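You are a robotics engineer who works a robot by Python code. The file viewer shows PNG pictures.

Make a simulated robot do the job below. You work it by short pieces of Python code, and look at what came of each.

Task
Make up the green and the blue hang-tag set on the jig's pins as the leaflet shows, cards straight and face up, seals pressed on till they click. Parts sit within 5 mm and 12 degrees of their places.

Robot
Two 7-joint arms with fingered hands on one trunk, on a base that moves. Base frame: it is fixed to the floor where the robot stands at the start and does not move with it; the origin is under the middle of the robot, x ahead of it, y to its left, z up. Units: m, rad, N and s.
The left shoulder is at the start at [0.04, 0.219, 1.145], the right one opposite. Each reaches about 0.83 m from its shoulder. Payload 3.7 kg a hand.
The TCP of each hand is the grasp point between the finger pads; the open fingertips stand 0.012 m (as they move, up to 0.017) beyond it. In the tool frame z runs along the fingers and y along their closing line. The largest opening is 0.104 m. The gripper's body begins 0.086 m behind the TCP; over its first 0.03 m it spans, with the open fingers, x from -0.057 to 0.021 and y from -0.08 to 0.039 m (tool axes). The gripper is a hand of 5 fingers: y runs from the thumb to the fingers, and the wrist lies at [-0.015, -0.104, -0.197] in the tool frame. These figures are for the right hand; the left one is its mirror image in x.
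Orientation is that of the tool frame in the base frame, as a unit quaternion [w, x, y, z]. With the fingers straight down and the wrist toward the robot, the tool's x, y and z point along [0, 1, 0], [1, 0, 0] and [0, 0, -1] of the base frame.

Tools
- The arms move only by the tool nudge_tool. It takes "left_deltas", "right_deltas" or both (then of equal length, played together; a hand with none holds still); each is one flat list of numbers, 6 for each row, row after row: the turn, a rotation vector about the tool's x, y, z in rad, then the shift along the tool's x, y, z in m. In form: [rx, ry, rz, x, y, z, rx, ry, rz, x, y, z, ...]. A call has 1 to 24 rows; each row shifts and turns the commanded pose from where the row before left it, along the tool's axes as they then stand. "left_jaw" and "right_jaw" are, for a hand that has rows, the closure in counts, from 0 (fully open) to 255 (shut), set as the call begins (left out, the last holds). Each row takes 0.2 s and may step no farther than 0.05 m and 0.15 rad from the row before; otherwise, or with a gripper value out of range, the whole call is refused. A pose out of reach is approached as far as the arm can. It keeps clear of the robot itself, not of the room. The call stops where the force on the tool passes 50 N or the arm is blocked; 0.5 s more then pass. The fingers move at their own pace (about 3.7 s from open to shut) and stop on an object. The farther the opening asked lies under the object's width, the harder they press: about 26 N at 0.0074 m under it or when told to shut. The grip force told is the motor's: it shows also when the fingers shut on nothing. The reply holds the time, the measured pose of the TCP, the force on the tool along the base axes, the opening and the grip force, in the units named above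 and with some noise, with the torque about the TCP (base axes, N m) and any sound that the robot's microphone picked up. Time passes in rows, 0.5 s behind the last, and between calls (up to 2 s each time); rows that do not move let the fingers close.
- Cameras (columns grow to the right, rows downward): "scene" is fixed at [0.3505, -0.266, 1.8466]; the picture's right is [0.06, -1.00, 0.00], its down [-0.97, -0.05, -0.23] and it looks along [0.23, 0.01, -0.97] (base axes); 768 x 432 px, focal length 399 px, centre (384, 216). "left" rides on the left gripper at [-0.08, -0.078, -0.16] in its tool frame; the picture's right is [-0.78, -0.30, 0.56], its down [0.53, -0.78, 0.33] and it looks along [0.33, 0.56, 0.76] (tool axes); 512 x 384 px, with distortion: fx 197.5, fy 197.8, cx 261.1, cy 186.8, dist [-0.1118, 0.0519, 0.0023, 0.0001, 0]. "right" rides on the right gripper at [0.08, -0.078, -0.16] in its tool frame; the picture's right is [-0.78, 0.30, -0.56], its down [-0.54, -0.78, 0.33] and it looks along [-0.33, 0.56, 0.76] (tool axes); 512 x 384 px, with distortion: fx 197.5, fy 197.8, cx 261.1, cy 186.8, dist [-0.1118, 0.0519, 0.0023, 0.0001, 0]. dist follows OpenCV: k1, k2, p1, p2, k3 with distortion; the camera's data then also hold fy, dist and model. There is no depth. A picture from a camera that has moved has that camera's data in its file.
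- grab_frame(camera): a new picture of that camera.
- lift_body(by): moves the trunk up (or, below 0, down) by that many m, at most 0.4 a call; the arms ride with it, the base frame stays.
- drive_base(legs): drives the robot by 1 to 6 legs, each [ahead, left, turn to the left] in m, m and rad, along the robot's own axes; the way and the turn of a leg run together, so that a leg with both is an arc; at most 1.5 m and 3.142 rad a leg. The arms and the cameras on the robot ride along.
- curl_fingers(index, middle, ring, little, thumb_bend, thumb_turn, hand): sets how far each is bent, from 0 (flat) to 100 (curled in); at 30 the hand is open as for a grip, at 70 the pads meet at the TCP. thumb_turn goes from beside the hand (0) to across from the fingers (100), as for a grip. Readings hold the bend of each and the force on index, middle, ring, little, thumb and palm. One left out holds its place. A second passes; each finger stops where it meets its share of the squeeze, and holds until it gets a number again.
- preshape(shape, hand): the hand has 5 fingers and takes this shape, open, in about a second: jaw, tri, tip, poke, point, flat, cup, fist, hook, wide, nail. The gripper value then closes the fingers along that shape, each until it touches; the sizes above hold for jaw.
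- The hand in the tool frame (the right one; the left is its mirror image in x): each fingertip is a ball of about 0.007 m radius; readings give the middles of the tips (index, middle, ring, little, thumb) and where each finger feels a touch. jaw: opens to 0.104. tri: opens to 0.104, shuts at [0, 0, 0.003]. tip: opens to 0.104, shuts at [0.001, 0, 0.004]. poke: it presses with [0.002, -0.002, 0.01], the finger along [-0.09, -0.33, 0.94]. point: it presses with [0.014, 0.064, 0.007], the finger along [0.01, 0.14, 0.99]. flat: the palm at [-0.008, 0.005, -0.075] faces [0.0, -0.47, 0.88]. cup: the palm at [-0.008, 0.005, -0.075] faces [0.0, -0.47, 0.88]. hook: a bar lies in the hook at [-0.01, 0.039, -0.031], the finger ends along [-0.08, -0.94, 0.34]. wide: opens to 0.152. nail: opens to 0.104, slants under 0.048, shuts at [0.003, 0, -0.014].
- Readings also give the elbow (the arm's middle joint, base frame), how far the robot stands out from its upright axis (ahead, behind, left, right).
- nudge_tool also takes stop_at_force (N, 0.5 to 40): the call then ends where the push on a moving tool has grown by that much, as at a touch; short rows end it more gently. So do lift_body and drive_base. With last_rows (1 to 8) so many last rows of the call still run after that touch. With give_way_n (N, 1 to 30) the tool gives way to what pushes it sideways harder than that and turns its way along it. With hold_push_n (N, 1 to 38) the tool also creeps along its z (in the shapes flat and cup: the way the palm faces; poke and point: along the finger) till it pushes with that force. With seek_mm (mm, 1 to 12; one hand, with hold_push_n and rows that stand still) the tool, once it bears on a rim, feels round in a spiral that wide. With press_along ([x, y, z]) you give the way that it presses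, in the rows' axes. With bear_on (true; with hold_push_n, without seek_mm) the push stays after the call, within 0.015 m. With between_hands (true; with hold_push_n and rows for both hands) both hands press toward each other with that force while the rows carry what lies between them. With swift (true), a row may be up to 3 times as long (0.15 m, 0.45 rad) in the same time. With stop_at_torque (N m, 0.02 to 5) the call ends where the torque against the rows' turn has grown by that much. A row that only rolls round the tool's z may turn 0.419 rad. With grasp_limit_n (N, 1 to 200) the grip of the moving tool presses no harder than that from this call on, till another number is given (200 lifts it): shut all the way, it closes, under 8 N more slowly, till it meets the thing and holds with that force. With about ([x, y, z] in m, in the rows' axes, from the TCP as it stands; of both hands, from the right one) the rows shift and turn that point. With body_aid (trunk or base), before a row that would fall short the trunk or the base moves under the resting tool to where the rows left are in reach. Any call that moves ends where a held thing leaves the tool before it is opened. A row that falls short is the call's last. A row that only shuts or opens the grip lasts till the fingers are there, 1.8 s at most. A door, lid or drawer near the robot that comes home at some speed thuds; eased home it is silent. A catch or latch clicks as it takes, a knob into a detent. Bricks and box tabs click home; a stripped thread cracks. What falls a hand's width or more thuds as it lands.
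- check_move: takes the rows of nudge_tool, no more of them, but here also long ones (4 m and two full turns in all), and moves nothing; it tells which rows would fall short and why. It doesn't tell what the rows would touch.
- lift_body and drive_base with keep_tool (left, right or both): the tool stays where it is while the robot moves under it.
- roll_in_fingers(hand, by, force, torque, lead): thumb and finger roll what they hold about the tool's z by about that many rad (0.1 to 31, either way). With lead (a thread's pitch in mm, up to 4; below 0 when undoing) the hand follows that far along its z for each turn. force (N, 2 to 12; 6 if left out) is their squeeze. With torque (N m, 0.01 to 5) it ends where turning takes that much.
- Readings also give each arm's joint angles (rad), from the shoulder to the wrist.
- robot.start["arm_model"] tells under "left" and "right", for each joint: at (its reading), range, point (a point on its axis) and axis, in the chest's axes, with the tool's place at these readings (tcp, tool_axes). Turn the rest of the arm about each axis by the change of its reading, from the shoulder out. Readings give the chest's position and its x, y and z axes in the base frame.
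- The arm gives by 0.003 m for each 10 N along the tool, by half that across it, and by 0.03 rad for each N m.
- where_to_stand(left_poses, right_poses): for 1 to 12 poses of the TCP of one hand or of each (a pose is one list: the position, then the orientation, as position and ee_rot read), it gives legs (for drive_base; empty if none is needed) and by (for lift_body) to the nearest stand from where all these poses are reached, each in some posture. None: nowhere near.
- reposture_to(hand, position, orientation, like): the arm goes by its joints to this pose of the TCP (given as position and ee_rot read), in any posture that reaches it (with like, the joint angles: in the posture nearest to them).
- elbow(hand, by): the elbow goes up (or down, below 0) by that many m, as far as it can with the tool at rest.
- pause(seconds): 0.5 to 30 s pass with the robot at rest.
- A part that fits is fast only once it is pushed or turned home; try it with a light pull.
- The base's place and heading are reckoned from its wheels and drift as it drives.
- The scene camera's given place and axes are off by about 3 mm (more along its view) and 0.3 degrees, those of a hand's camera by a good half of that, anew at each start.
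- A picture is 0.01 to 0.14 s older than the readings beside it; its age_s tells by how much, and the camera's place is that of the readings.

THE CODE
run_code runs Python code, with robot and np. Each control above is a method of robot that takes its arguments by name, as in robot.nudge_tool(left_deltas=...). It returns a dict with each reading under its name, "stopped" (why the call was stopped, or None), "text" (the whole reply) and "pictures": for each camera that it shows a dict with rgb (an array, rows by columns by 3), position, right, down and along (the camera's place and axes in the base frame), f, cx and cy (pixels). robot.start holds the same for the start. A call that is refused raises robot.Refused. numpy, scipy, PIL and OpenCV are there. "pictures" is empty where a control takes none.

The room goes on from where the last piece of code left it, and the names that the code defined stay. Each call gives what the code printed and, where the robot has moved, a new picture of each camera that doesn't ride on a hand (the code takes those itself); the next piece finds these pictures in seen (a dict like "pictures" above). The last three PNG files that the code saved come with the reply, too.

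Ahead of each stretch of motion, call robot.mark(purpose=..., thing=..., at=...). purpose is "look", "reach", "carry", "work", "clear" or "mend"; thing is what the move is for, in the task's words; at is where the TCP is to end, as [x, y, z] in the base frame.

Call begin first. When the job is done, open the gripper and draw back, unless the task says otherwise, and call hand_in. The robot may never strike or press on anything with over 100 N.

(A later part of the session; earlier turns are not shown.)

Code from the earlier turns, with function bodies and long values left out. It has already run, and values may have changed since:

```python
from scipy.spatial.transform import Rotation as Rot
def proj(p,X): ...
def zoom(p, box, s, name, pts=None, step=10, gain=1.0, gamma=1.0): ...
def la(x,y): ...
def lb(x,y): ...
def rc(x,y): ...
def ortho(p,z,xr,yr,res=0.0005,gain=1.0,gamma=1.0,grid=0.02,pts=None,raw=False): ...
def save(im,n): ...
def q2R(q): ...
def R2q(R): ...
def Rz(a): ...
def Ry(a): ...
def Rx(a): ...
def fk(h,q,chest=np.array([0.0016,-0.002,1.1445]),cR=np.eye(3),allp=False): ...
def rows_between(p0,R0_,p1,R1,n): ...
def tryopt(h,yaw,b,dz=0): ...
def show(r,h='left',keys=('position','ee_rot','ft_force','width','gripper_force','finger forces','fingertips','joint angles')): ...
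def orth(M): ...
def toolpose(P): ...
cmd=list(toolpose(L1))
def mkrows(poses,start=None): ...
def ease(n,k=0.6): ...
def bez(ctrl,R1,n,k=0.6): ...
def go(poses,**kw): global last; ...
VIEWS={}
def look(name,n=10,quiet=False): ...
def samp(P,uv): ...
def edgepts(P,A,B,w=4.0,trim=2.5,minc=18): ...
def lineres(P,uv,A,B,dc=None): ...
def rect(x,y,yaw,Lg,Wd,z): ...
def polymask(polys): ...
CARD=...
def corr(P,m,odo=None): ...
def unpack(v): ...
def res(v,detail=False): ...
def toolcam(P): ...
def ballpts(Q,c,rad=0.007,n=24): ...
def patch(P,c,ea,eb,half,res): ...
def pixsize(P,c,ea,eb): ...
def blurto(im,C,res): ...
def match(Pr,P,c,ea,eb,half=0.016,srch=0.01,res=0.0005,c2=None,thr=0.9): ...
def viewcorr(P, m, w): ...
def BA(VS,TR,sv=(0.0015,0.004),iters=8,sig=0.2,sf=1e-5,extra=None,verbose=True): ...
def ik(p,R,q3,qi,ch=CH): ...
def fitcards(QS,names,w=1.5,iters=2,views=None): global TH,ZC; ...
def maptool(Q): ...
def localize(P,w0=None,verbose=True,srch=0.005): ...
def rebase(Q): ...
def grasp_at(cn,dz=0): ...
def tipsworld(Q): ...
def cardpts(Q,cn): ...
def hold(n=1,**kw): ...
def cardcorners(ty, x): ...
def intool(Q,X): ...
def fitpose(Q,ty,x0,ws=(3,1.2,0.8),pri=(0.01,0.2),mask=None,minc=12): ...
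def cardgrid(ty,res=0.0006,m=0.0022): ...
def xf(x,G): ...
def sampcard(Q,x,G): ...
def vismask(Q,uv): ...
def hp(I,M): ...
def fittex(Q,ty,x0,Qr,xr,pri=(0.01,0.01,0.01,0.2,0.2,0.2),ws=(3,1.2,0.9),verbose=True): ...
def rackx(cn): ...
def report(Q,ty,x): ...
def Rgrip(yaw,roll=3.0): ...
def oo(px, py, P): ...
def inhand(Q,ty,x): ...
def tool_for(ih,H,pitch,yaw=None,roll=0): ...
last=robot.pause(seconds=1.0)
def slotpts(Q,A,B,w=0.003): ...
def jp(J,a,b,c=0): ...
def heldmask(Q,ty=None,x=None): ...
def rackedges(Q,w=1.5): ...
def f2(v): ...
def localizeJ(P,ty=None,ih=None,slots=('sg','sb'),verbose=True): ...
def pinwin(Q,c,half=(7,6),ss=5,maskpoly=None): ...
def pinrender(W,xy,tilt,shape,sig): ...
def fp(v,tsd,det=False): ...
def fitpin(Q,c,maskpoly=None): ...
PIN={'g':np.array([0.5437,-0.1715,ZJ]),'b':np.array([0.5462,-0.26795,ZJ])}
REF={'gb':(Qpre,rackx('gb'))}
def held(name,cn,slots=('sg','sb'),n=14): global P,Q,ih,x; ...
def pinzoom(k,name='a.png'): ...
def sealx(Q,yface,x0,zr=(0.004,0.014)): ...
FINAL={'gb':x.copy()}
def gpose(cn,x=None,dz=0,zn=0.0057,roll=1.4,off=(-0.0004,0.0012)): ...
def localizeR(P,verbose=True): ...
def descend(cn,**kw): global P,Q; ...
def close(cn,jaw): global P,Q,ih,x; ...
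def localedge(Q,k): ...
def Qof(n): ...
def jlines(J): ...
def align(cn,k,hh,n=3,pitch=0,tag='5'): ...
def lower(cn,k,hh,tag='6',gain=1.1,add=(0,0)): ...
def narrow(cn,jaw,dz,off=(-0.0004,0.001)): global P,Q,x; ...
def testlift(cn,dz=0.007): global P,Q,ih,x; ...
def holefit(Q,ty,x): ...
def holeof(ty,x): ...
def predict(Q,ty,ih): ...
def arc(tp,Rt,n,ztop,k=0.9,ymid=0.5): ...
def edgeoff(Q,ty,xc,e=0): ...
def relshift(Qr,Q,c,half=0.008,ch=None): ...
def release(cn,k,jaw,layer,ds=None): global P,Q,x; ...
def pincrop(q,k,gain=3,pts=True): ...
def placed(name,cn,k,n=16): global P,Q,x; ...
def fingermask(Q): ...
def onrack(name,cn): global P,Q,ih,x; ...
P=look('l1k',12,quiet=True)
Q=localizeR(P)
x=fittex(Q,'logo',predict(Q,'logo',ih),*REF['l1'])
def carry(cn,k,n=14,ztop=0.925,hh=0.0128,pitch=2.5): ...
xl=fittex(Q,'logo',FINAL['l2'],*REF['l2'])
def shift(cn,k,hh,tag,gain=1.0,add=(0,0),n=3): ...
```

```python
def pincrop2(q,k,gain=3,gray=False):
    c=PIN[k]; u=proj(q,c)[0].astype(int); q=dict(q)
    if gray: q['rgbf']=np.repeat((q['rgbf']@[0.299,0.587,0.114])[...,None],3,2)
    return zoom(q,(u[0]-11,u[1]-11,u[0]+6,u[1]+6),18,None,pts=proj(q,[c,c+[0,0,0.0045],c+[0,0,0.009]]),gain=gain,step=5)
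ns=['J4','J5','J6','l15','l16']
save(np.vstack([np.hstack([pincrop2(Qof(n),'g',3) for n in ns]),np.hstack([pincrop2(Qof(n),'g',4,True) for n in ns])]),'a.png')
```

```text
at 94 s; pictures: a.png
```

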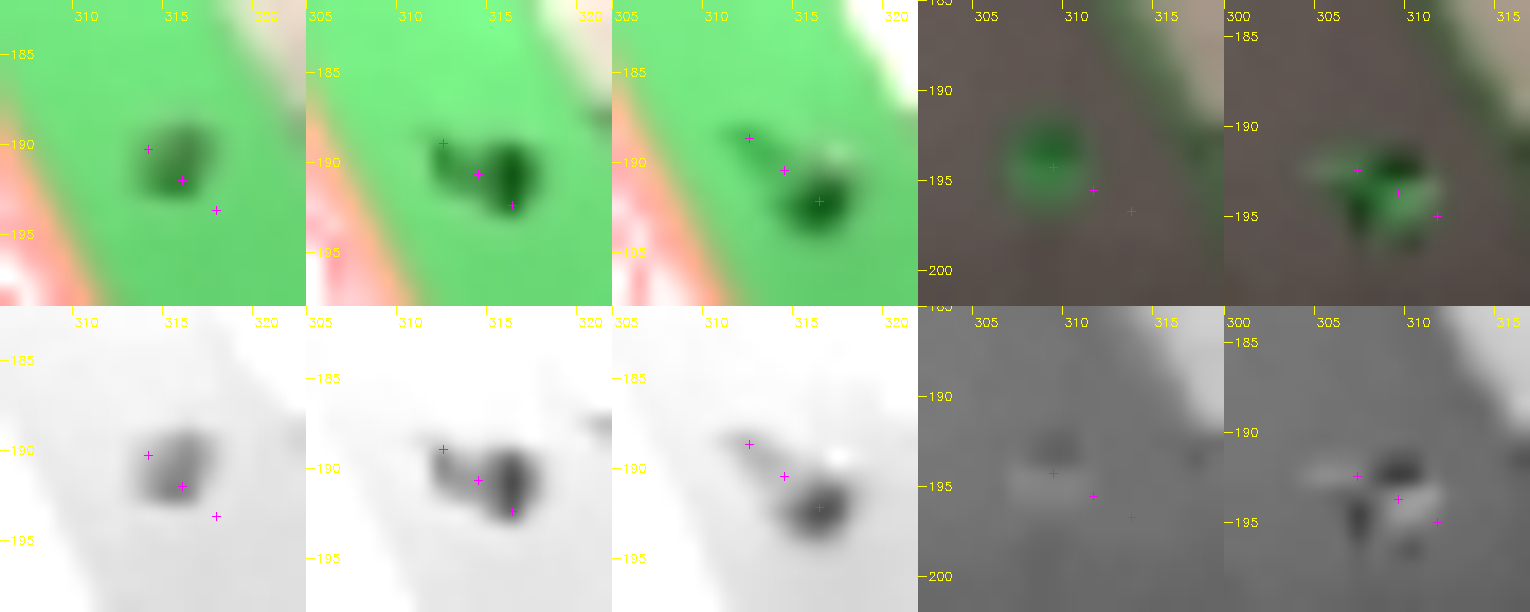

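```python
H=shift('l1','g',0.0058,'6b',gain=1.0,add=(-0.0003,0.0),n=2)
print('band far edge',edgeoff(Q,'band',FINAL['gb'],0))
```

```text
t 94.7 stopped: None
   width 0.0492
   finger forces [5.2, 0.0, 0.0, 0.0, 4.3, 0.0]
   left_touch [[-0.0004, 0.027, -0.0081], None, None, None, [-0.0041, -0.0267, -0.0063]]
w [-0.65  0.1   0.54  0.78 -4.58 -1.78] sd [0.4  0.38 0.18 2.23 1.73 1.07] lm 0 [('far', 266, -0.6), ('near', 88, -0.13), ('left', 18, -0.06), ('sg', 2, 0.01), ('sb', 2, 0.0)] rack rms 0.09
map-cmd mm [ 0.37 -1.08  0.19] mrad [-1.8 -1.7 -0.5]
edges [41, 0, 0, 47] tex res 0.16 centre [ 0.4953 -0.1738  0.8847] deg [-0.51  2.64  1.46] sd [0.04 0.05 0.07 0.09 0.09 0.05]
  edge mids in tool mm [[-2.1, 25.8, -5.2], [-2.2, -28.2, -4.7]] hole in tool [-50.69  -1.15  -6.7 ] hole [ 0.5438 -0.1726  0.8824]
hole-pin mm [ 0.0805 -1.1024  6.1147]
far edge mm [(18, 10.69), (18, 13.45)] slot dy [0.12 0.1 ] tan 0.190
band far edge (36, -0.48)
at 95 s; pictures: scene, a.png
```

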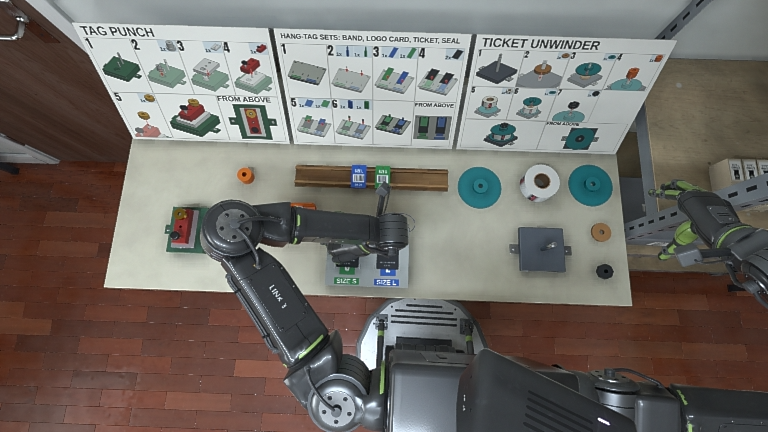

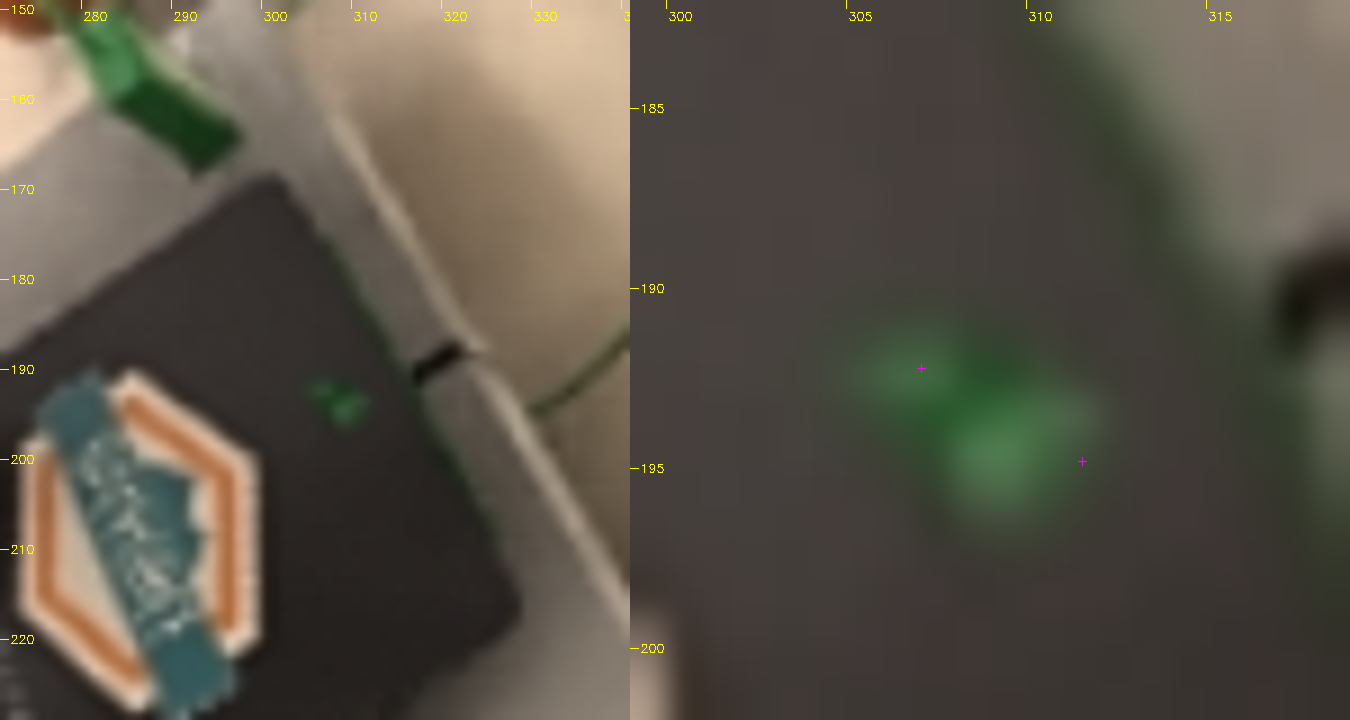

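```python
H=shift('l1','g',0.0057,'6c',gain=1.0,add=(-0.0003,0.0),n=2)
print('band far edge',edgeoff(Q,'band',FINAL['gb'],0))
```

```text
t 95.2 stopped: None
   width 0.0492
   finger forces [5.1, 0.1, 0.1, 0.0, 4.4, 0.0]
   left_touch [[0.0002, 0.0271, -0.0074], None, None, None, [-0.0035, -0.0264, -0.0072]]
w [-1.07  0.98 -0.5   1.11 -3.68 -2.01] sd [0.41 0.38 0.18 2.24 1.74 1.07] lm 0 [('far', 286, -0.64), ('near', 95, -0.09), ('left', 18, -0.06), ('sg', 2, 0.0), ('sb', 2, 0.01)] rack rms 0.08
map-cmd mm [ 0.16 -0.02 -0.05] mrad [ 0.5  1.5 -0.4]
edges [43, 0, 0, 47] tex res 0.16 centre [ 0.4951 -0.1727  0.8842] deg [-0.44  2.77  1.4 ] sd [0.04 0.05 0.08 0.09 0.09 0.05]
  edge mids in tool mm [[-2.1, 25.9, -5.2], [-2.2, -28.2, -4.7]] hole in tool [-50.67  -1.13  -6.61] hole [ 0.5435 -0.1715  0.8818]
hole-pin mm [-0.163  -0.0304  5.4895]
far edge mm [(16, 10.64), (18, 13.44)] slot dy [0.17 0.08] tan 0.191
band far edge (37, -0.49)
at 95 s; pictures: scene, a.png
```

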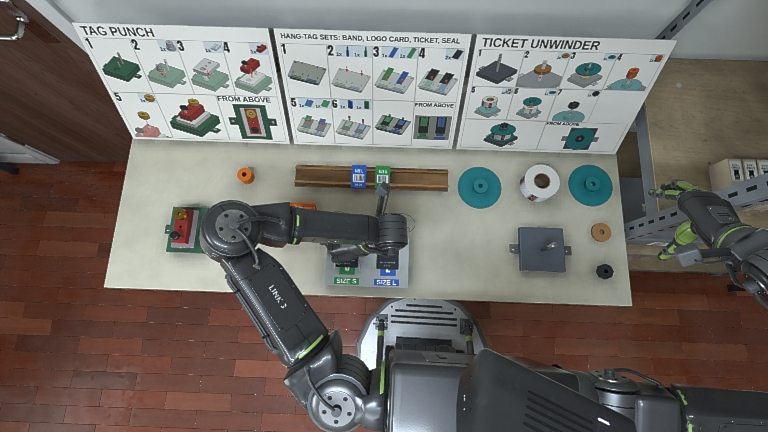

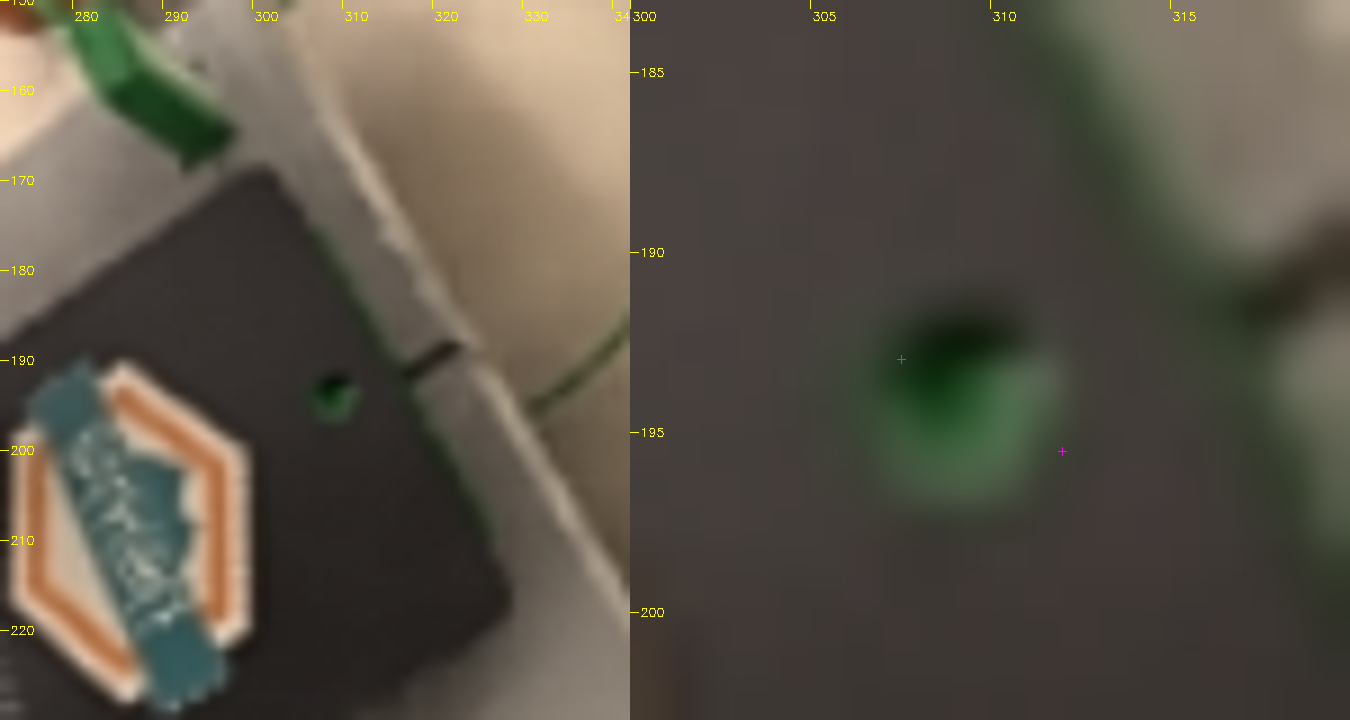

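```python
H=shift('l1','g',0.0024,'6d',gain=0,n=3)
print('band far edge',edgeoff(Q,'band',FINAL['gb'],0))
```

```text
t 96.2 stopped: None
   width 0.0461
   finger forces [11.4, 0.1, 0.0, 0.1, 10.9, 0.1]
   left_touch [[0.0003, 0.0251, -0.0072], None, None, None, [-0.0041, -0.0278, -0.0071]]
w [-1.14  0.61 -0.63  0.62 -3.36 -2.14] sd [0.42 0.38 0.23 2.27 1.79 1.19] lm 0 [('far', 315, -0.68), ('near', 104, -0.09), ('left', 17, -0.04), ('sb', 2, 0.01)] rack rms 0.08
map-cmd mm [ 0.13  1.08 -0.14] mrad [ 1.2 -1.  -0.6]
edges [37, 23, 0, 45] tex res 0.18 centre [ 0.4946 -0.1719  0.8813] deg [-0.55  0.39  1.53] sd [0.04 0.05 0.08 0.09 0.09 0.05]
  edge mids in tool mm [[-1.4, 25.6, -5.4], [-1.6, -28.4, -5.1]] hole in tool [-49.94  -1.3   -8.91] hole [ 0.5431 -0.1706  0.881 ]
hole-pin mm [-0.5705  0.8759  4.6572]
far edge mm [(16, 10.71), (19, 13.42)] slot dy [0.19 0.14] tan 0.194
band far edge (37, -0.31)
at 96 s; pictures: scene, a.png
```

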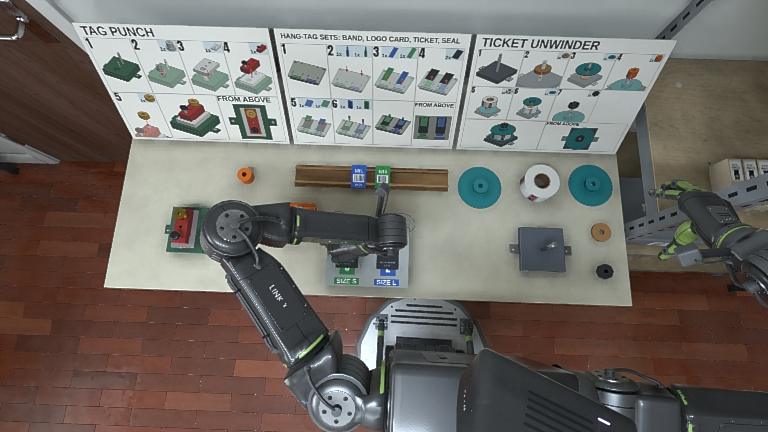

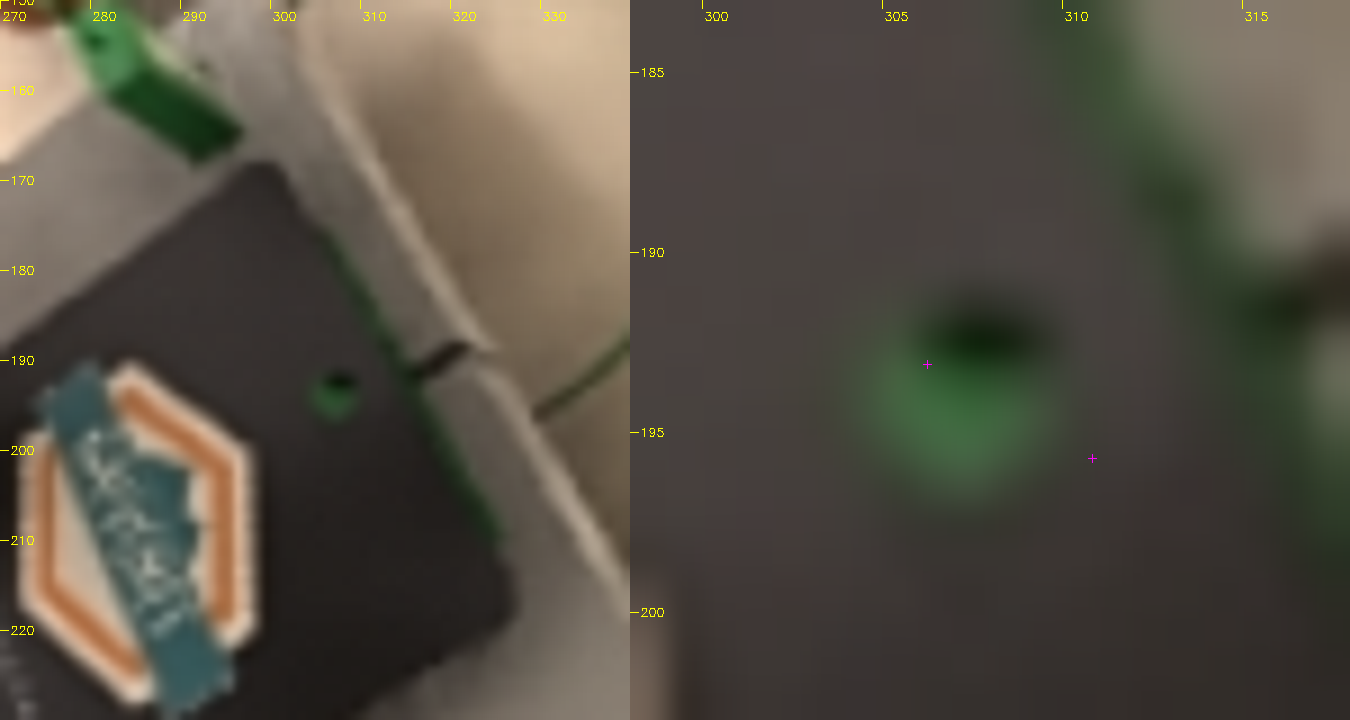

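```python
prev=None
for n in ['l14','l15','l16','l16b','l16c','l16d']:
    r=VIEWS[n]['r']; j=np.array(r['left_joint angles']); p,R=maptool(Qof(n)); pc,Rc=toolpose(VIEWS[n])
    print(n,j,'chest',r.get('chest position',None) or [ (k,v) for k,v in r.items() if 'chest' in k][:1],'\n    map',np.round(p*1e3,2),np.round(Rot.from_matrix(R@Rgrip(1.45,0).T).as_rotvec()*1e3,1),'cam',np.round(pc*1e3,2),np.round(Rot.from_matrix(Rc@Rgrip(1.45,0).T).as_rotvec()*1e3,1))
print(last['text'])
print(robot.start['arm_model']['left'])
```

```text
l14 [ 1.878  0.723 -2.136  2.264 -1.585  1.782 -0.096] chest [0.1757, -0.4273, 1.1433] 
    map [ 491.62 -171.03  888.58] [-17.4  84.5   0.6] cam [ 492.05 -172.67  887.78] [-18.9  88.5   2.9]
l15 [ 1.883  0.709 -2.155  2.257 -1.587  1.763 -0.093] chest [0.1756, -0.428, 1.1421] 
    map [ 492.72 -171.88  883.97] [-18.4  82.6  -0.9] cam [ 492.82 -172.38  884.86] [-18.7  87.1   2.2]
l16 [ 1.873  0.702 -2.157  2.253 -1.593  1.758 -0.084] chest [0.1756, -0.428, 1.1421] 
    map [ 492.67 -172.75  880.51] [-17.4  82.9  -0.2] cam [ 492.67 -174.83  879.69] [-20.   86.4   1.7]
l16b [ 1.871  0.705 -2.161  2.255 -1.597  1.758 -0.086] chest [0.1756, -0.428, 1.1421] 
    map [ 492.7  -172.78  879.89] [-19.1  81.2  -0.9] cam [ 492.52 -173.17  879.72] [-20.   85.7   0.9]
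l16c [ 1.873  0.71  -2.161  2.255 -1.599  1.758 -0.093] chest [0.1756, -0.4281, 1.1421] 
    map [ 492.48 -171.7   879.42] [-18.7  82.7  -1.2] cam [ 492.83 -173.04  880.19] [-19.9  86.4   0.8]
l16d [ 1.866  0.709 -2.168  2.253 -1.611  1.754 -0.089] chest [0.1757, -0.4281, 1.1421] 
    map [ 492.61 -170.62  876.19] [-17.4  81.7  -1.8] cam [ 493.08 -171.52  877.09] [-18.1  85.    0.4]
t: 96.2
left_position: [0.4929, -0.1734, 0.8774]
left_ee_rot: [-0.043, -0.013, 0.999, -0.009]
left_ft_force: [-0.8, -0.1, -0.1]
left_moment: [-0.01, -0.02, -0.03]
left_width: 0.0461
left_gripper_force: 4.3
left_shape: nail
left_bend: [61.0, 99.0, 100.0, 100.0, 40.0, 100.0]
left_finger forces: [11.4, 0.1, 0.0, 0.1, 10.9, 0.1]
left_fingertips: [[-0.0004, 0.0304, -0.0129], [0.0086, -0.0025, -0.0547], [0.0244, -0.0067, -0.063], [0.0368, -0.0059, -0.0675], [-0.0009, -0.0311, -0.0142]]
left_touch: [[0.0003, 0.0251, -0.0072], -, -, -, [-0.0041, -0.0278, -0.0071]]
left_joint angles: [1.866, 0.709, -2.168, 2.253, -1.611, 1.754, -0.089]
left_elbow: [0.4554, -0.0132, 1.2058]
right_position: [0.5329, -0.7657, 1.1342]
right_ee_rot: [-0.001, 0.706, 0.709, 0.0]
right_ft_force: [-0.6, -0.7, 0.5]
right_moment: [-0.02, 0.0, -0.01]
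right_width: 0.1035
right_gripper_force: 0.0
right_shape: jaw
right_bend: [30.0, 30.0, 30.0, 30.0, 30.0, 97.0]
right_finger forces: [0.0, 0.0, 0.0, 0.1, 0.0, 0.1]
right_fingertips: [[0.0059, 0.0577, 0.0031], [-0.0107, 0.0585, 0.0032], [-0.0278, 0.0588, -0.0002], [-0.043, 0.0567, -0.0194], [0.0001, -0.0589, 0.0021]]
right_joint angles: [0.168, 1.773, 0.468, 2.194, -1.435, 1.452, -2.431]
right_elbow: [0.2221, -0.9527, 1.2167]
left joints allow a turn about the tool's z of: [0.698, -3.665]
trunk travel left (down, up): [-0.38, 0.091]
robot x, y, heading: [0.1742, -0.4245, 0.008]
stands out: [0.433, 0.357, 0.487, 0.602]
chest position: [0.1757, -0.4281, 1.1421]
chest axes: [[1.0, 0.0047, -0.0009], [-0.0047, 1.0, 0.0008], [0.0009, -0.0008, 1.0]]
{'at': [1.78425, 0.28309, -1.41092, 1.37741, -1.98339, 1.5214, -2.07014], 'range': [[-1.15192, 2.96706], [-0.40143, 2.56563], [-2.56563, 2.56563], [0.03491, 2.51327], [-2.86234, 2.86234], [-2.00713, 2.00713], [-3.00197, 3.00197]], 'point': [[0.0382, 0.1525, 0.0004], [0.0382, 0.221, 0.0003], [0.1274, 0.2476, 0.0198], [0.3404, 0.2907, 0.0695], [0.3965, 0.2178, 0.0962], [0.4784, 0.0433, 0.1462], [0.5116, 0.0432, 0.1024]], 'axis': [[0.0, -1.0, 0.0016], [-0.2135, 0.0016, 0.9769], [-0.9381, -0.2796, -0.2045], [0.2542, -0.1544, -0.9548], [-0.4113, 0.8762, -0.2512], [0.7, 0.4801, 0.5287], [-0.6035, 0.0017, 0.7974]], 'slides': [False, False, False, False, False, False, False], 'tcp': [0.5832, 0.0279, -0.0508], 'tool_axes': [[-0.0002, 1.0, -0.0023], [1.0, 0.0002, 0.0021], [0.0021, -0.0023, -1.0]]}
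at 96 s; pictures: none, as the robot has not moved
```

```python
H=shift('l1','g',0.0044,'6e',gain=1.0,add=(-0.0002,0.0),n=2)
print('band far edge',edgeoff(Q,'band',FINAL['gb'],0))
```

```text
t 97.0 stopped: None
   width 0.0461
   finger forces [11.1, 0.1, 0.0, 0.0, 12.0, 0.0]
   left_touch [[0.001, 0.0272, -0.0064], None, None, None, [-0.0044, -0.0273, -0.0069]]
w [-0.06  1.03 -0.56  1.54  3.51  1.73] sd [0.47 0.38 0.26 2.29 1.93 1.3 ] lm 0 [('far', 147, 0.99), ('near', 103, 0.05), ('left', 16, 0.06), ('sb', 2, -0.01)] rack rms 0.22
map-cmd mm [ 0.9   0.11 -0.28] mrad [-1.1  7.1  4.5]
edges [42, 25, 0, 45] tex res 0.18 centre [ 0.4959 -0.1728  0.8808] deg [-0.43  0.83  1.64] sd [0.04 0.05 0.07 0.09 0.08 0.05]
  edge mids in tool mm [[-1.5, 25.5, -5.5], [-1.5, -28.5, -5.0]] hole in tool [-49.92  -1.51  -8.89] hole [ 0.5444 -0.1714  0.8801]
hole-pin mm [0.7143 0.1341 3.7427]
far edge mm [(25, 11.81), (16, 11.7)] slot dy [-0.01 -0.13] tan 0.213
band far edge (34, 0.69)
at 97 s; pictures: scene, a.png
```

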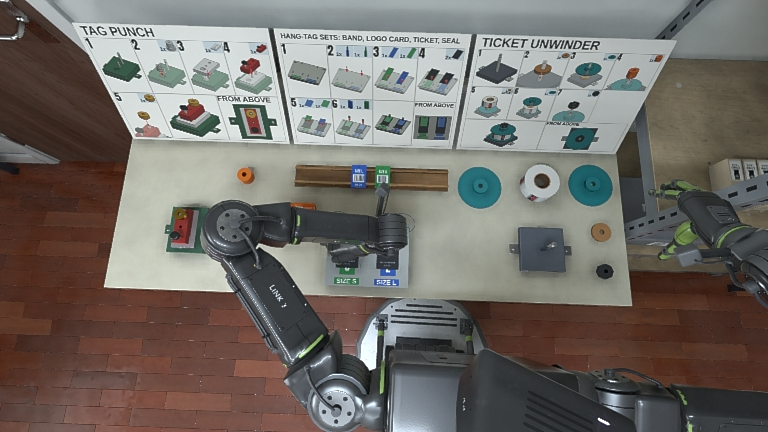

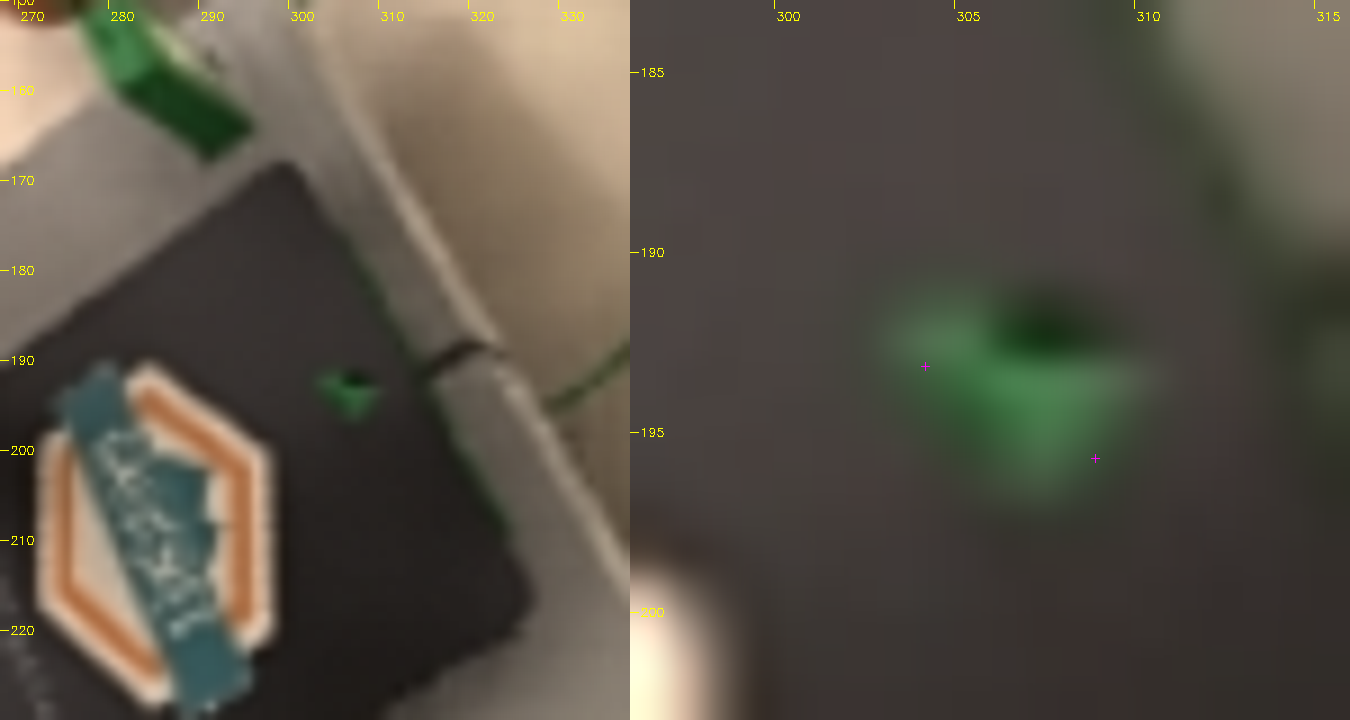

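```python
r=go(bez([cmd[0]+[0,0,-0.0014]],cmd[1],2,k=0.7)); show(r,keys=('width','finger forces','ft_force'))
H=held('l16f','l1'); print('hole-pin mm',(H-PIN['g'])*1e3); localedge(Q,'g'); pinzoom('g')
print('band far edge',edgeoff(Q,'band',FINAL['gb'],0))
```

```text
t 97.7 stopped: None
   width 0.0438
   finger forces [12.7, 0.0, 0.0, 0.0, 11.2, 0.0]
   ft_force [0.3, 0.0, 2.0]
   left_touch [[0.0013, 0.0258, -0.0071], None, None, None, [-0.0039, -0.0281, -0.0075]]
w [-0.95  0.66  0.9   0.09 -4.83 -3.63] sd [0.39 0.38 0.17 2.31 1.72 1.06] lm 0 [('far', 304, -0.56), ('near', 101, -0.21), ('left', 17, -0.24), ('sg', 2, 0.04), ('sb', 2, -0.01)] rack rms 0.08
map-cmd mm [-1.09  0.44  0.69] mrad [ 0.2 -7.3 -4. ]
edges [45, 24, 0, 45] tex res 0.18 centre [ 0.4948 -0.1724  0.8801] deg [-0.47  0.07  1.44] sd [0.04 0.05 0.07 0.08 0.08 0.05]
  edge mids in tool mm [[-1.5, 25.4, -5.5], [-1.5, -28.6, -5.1]] hole in tool [-49.9   -1.55  -9.18] hole [ 0.5433 -0.1712  0.88  ]
hole-pin mm [-0.4013  0.335   3.6947]
far edge mm [(14, 10.81), (19, 13.24)] slot dy [0.18 0.06] tan 0.197
band far edge (37, -0.52)
at 98 s; pictures: scene, a.png
```

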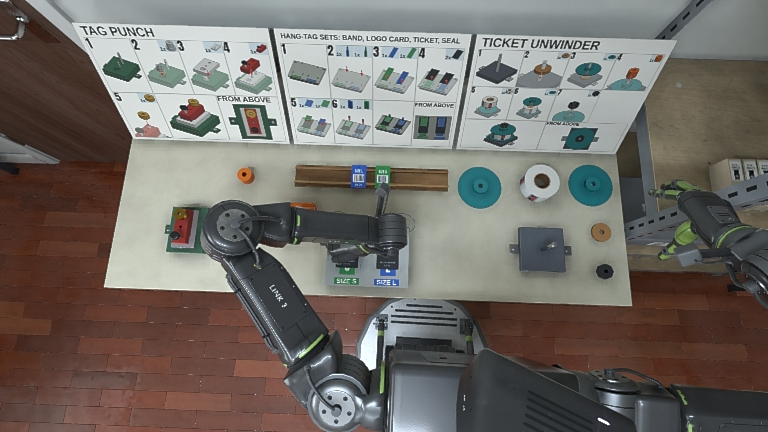

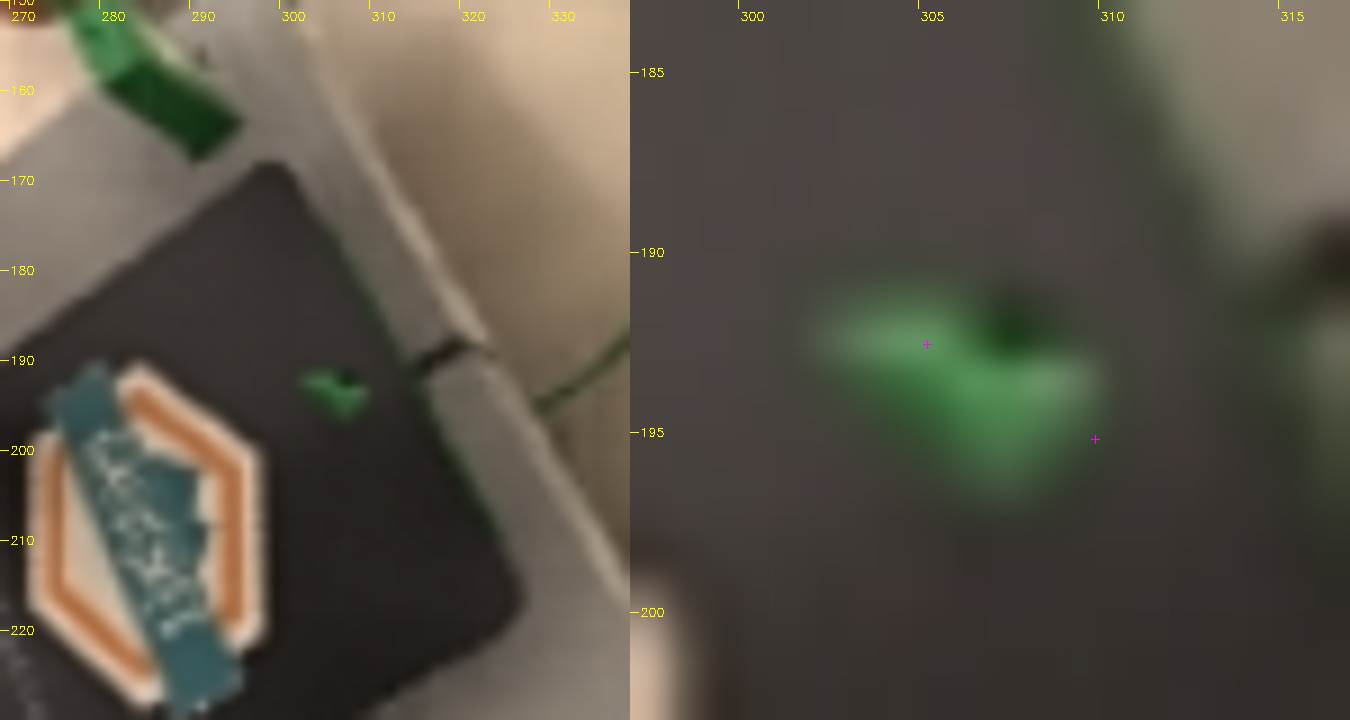

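```python
robot.mark(purpose='clear',thing='logo card',at=[float(v) for v in cmd[0]])
release('l1','g',131,2)
print('band far edge',edgeoff(Q,'band',FINAL['gb'],0))
```

```text
t 98.8 stopped: None
   width 0.0504
   finger forces [3.4, 0.0, 0.0, 0.1, 0.0, 0.1]
   fingertips [[-0.0015, 0.0306, -0.0123], [0.0084, -0.0035, -0.0476], [0.0244, -0.0073, -0.0553], [0.0372, -0.0077, -0.0632], [-0.0012, -0.0338, -0.0129]]
   ft_force [1.2, -1.8, 3.7]
   left_mean force [0.1, -0.45, 2.4]
   left_touch [[-0.0036, 0.0293, -0.0044], None, None, None, None]
   right_mean force [0.02, -0.07, 0.08]
w [-1.1   0.1  -0.28 -0.14 -3.88 -2.38] sd [0.41 0.37 0.18 2.23 1.74 1.08] lm 0 [('far', 313, -0.7), ('near', 104, -0.11), ('left', 17, -0.08), ('sg', 2, 0.01), ('sb', 2, 0.01)] rack rms 0.08
map-cmd mm [ 0.68 -0.55  0.6 ] mrad [ 2.5 -1.2  0.8]
edges [57, 49, 0, 55] tex res 0.19 centre [ 0.4949 -0.174   0.8779] deg [-0.15 -0.16  2.14] sd [0.04 0.05 0.07 0.08 0.08 0.05]
  edge mids in tool mm [[-0.8, 24.5, -2.7], [-1.5, -29.6, -2.1]] hole in tool [-49.54  -1.97  -6.43] hole [ 0.5434 -0.1722  0.878 ]
hole-pin mm [-0.302  -0.6568  1.6531]
band far edge (39, -0.49)
at 99 s; pictures: scene, a.png, c.png
```

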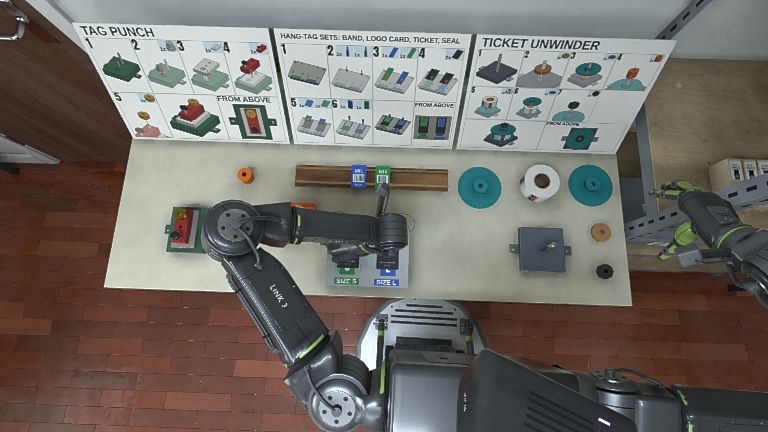

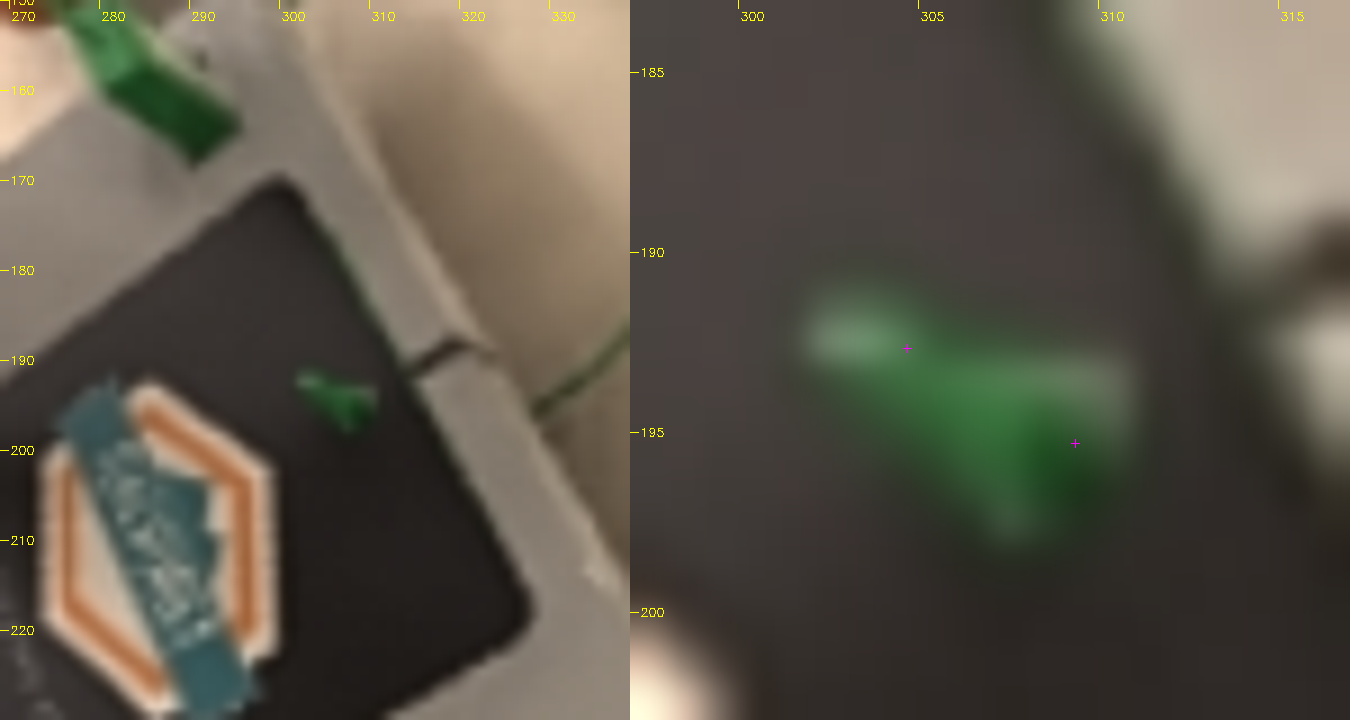

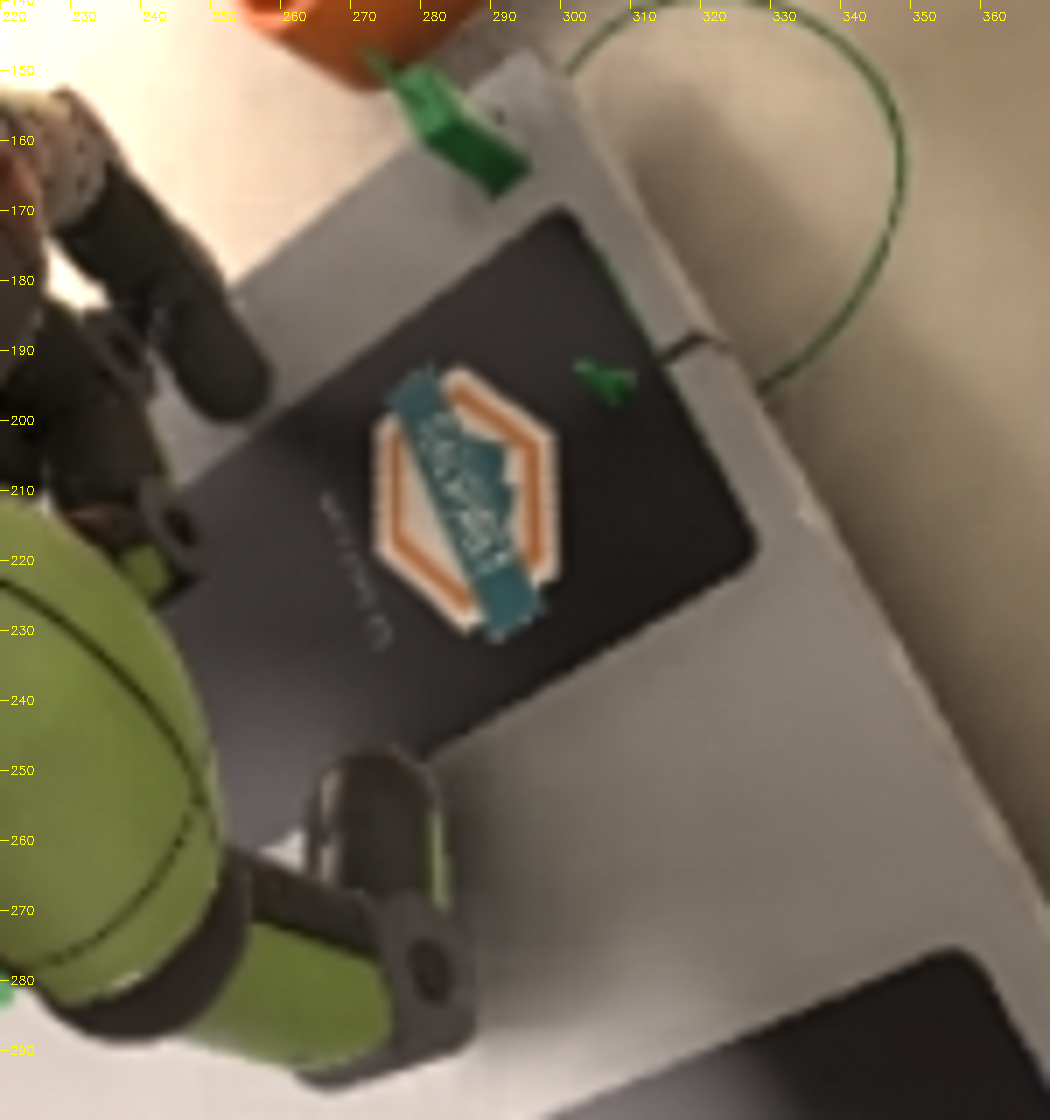

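```python
tp,Rt=gpose('gt',dz=0.012)
robot.mark(purpose='reach',thing='green ticket',at=[float(v) for v in gpose('gt')[0]])
p0,R0_=cmd[0].copy(),cmd[1]
pre=[(p0+[0,-0.0004,0.003],R0_),(p0+[0,-0.0006,0.009],R0_)]
cmd[0]=pre[-1][0]; mid=arc(tp+[0,0,0.004],Rt,13,0.925,k=0.7,ymid=0.4); cmd[0]=p0
poses=pre+mid+[(tp,Rt)]
for p_,_ in poses: print(np.round(p_,4))
c=robot.check_move(left_deltas=mkrows(poses))['text']; print(c.split('\n')[0]); assert c.startswith('every')
r=go(poses); show(r,keys=('width','finger forces','fingertips'))
P=look('gt1',16,quiet=True); Q=localizeR(P); rebase(Q); report(Q,'tick',rackx('gt'))
print('holefit',holefit(Q,'tick',rackx('gt')))
zoom(P,(190,120,390,320),5,'a.png',gain=1.2,pts=proj(Q,np.vstack([cardcorners('tick',rackx('gt')),cardcorners('tick',rackx('bt')),[holeof('tick',rackx('gt'))]])))
```

```text
[ 0.4935 -0.1719  0.8785]
[ 0.4935 -0.1721  0.8845]
[ 0.4947 -0.1725  0.893 ]
[ 0.5019 -0.1747  0.9043]
[ 0.5162 -0.1795  0.9137]
[ 0.5353 -0.1861  0.9201]
[ 0.5573 -0.1939  0.9237]
[ 0.5806 -0.2025  0.9251]
[ 0.6044 -0.2116  0.9241]
[ 0.6274 -0.2207  0.9208]
[ 0.6484 -0.2293  0.9148]
[ 0.6659 -0.2367  0.9054]
[ 0.6776 -0.2417  0.893 ]
[ 0.6825 -0.2439  0.8804]
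[ 0.6833 -0.2442  0.8719]
[ 0.6833 -0.2442  0.8679]
every row is in reach
t 102.5 stopped: None
   width 0.0504
   finger forces [0.2, 0.0, 0.0, 0.1, 0.0, 0.0]
   fingertips [[0.0, 0.0325, -0.0126], [0.0084, -0.0035, -0.0476], [0.0244, -0.0073, -0.0553], [0.036, -0.0091, -0.0615], [-0.0013, -0.0331, -0.0128]]
w [ 0.94  0.66 -0.5  -2.    1.58  0.32] sd [0.19 0.11 0.18 0.93 1.06 0.66] lm 9 edges [ 0.11 -0.25  0.11 -0.01 -0.16  0.11]
map-cmd mm [ 1.44  0.45 -1.13] mrad [-7.5  6.5  8.3]
  edge mids in tool mm [[0.9, 17.4, 5.5], [1.2, -20.8, 4.8]] hole in tool [-24.18  -1.9    4.98] hole [ 0.7089 -0.2448  0.8616]
holefit (array([ 0.48, -0.29,  1.82]), array([-22., -41., -29.]))
at 103 s; pictures: scene, a.png
```

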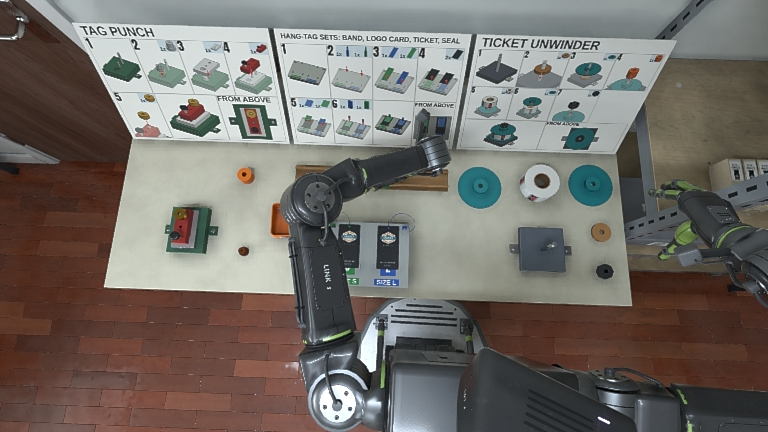

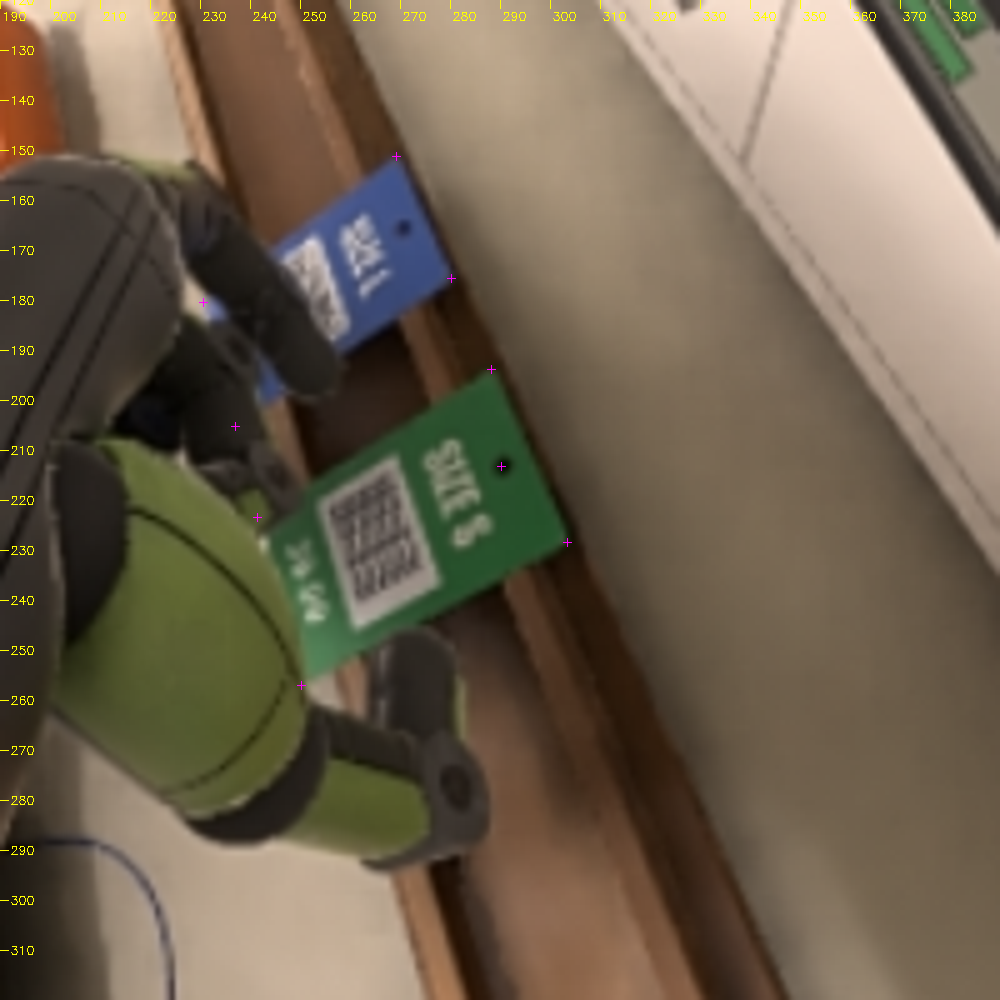

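```python
for cn,ns in (('gt',['l21','l22','l23','l2tl','gt1']),('bt',['l11','l12','l13','l1h','l1i','l1j','l1k','l1l','gt1'])):
    for n in ns:
        q=Qof(n); xr=rackx(cn)
        try: print(cn,n,holefit(q,'tick',xr),[edgeoff(q,'tick',xr,e) for e in (0,1,3)])
        except Exception as e: print(cn,n,e)
REF['gt0']=(Q,rackx('gt'))
def descend(cn,jaw=None,n=4,**kw):
    global P,Q
    tp,Rt=gpose(cn,**kw); k2={} if jaw is None else dict(left_jaw=jaw)
    r=go(bez([[tp[0],tp[1],cmd[0][2]-0.002],tp],Rt,n,k=0.7),stop_at_force=3,grasp_limit_n=3,**k2); show(r,keys=('width','finger forces','fingertips'))
    P=look(cn+'2',16,quiet=True); Q=localizeR(P); rebase(Q); report(Q,CARD[cn][0],rackx(cn)); REF[cn]=(Q,rackx(cn))
    return cmd[0]-tp
print(descend('gt',jaw=158,dz=0.0003,off=(-0.0004,0.0008)))
zoom(P,(210,140,380,300),6,'a.png',gain=1.4)
```

```text
gt l21 (array([ 0.42, -0.13,  2.22]), array([-31., -37., -31.])) [(24, -0.39), (35, -0.38), (28, -0.1)]
gt l22 (array([ 0.52, -0.06,  2.12]), array([-23., -32., -26.])) [(25, -0.3), (25, -0.32), (34, -0.11)]
gt l23 (array([ 0.65, -0.01,  2.03]), array([-24., -32., -26.])) [(25, -0.25), (24, -0.31), (33, -0.07)]
gt l2tl (array([ 0.4 , -0.32,  2.07]), array([-30., -39., -32.])) [(25, -0.23), (32, -0.56), (31, -0.29)]
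gt gt1 (array([ 0.48, -0.29,  1.82]), array([-22., -41., -29.])) [(37, 0.12), (55, -0.21), (46, -0.12)]
bt l11 (array([ 0.08, -0.39,  1.72]), array([-47., -60., -88.])) [(53, -0.13), (70, -0.41), (37, -0.24)]
bt l12 (array([0.24, 0.06, 1.71]), array([-25., -42., -70.])) [(59, -0.01), (77, -0.01), (35, 0.11)]
bt l13 (array([0.16, 0.09, 1.72]), array([-25., -44., -73.])) [(58, -0.06), (76, 0.06), (33, 0.19)]
bt l1h (array([0.06, 0.02, 1.69]), array([-31., -49., -78.])) [(58, -0.06), (76, 0.03), (33, 0.18)]
bt l1i (array([ 0.08, -0.01,  1.72]), array([-29., -46., -74.])) [(60, 0.02), (77, -0.01), (35, 0.02)]
bt l1j (array([0.06, 0.24, 1.71]), array([-29., -46., -75.])) [(60, -0.02), (77, 0.15), (31, 0.23)]
bt l1k (array([0.17, 0.02, 1.75]), array([-29., -46., -76.])) [(58, -0.08), (75, 0.04), (37, 0.14)]
bt l1l (array([0.12, 0.07, 1.72]), array([-36., -52., -81.])) [(58, -0.07), (75, 0.04), (37, 0.18)]
bt gt1 (array([ 0.61, -0.38,  2.15]), array([-18., -24., -33.])) [(26, 0.0), (33, -0.54), (33, -0.16)]
t 103.8 stopped: None
   width 0.0397
   finger forces [0.0, 0.0, 0.0, 0.0, 0.1, 0.1]
   fingertips [[-0.0013, 0.027, -0.0136], [0.0084, -0.0035, -0.0476], [0.0244, -0.0073, -0.0553], [0.0364, -0.008, -0.0617], [-0.0007, -0.0279, -0.0145]]
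w [ 1.05  0.57 -1.9  -1.75  5.37  1.55] sd [0.2  0.11 0.18 0.87 1.12 0.7 ] lm 7 edges [ 0.07 -0.2   0.11 -0.09 -0.08  0.03]
map-cmd mm [ 0.1  -1.31 -0.63] mrad [ 3.1  3.7 -0.8]
  edge mids in tool mm [[-0.3, 19.8, -5.5], [-0.3, -18.4, -6.5]] hole in tool [-25.52   0.7   -6.11] hole [ 0.7089 -0.2448  0.8616]
[ 0.0001 -0.0013 -0.0006]
at 104 s; pictures: scene, a.png
```

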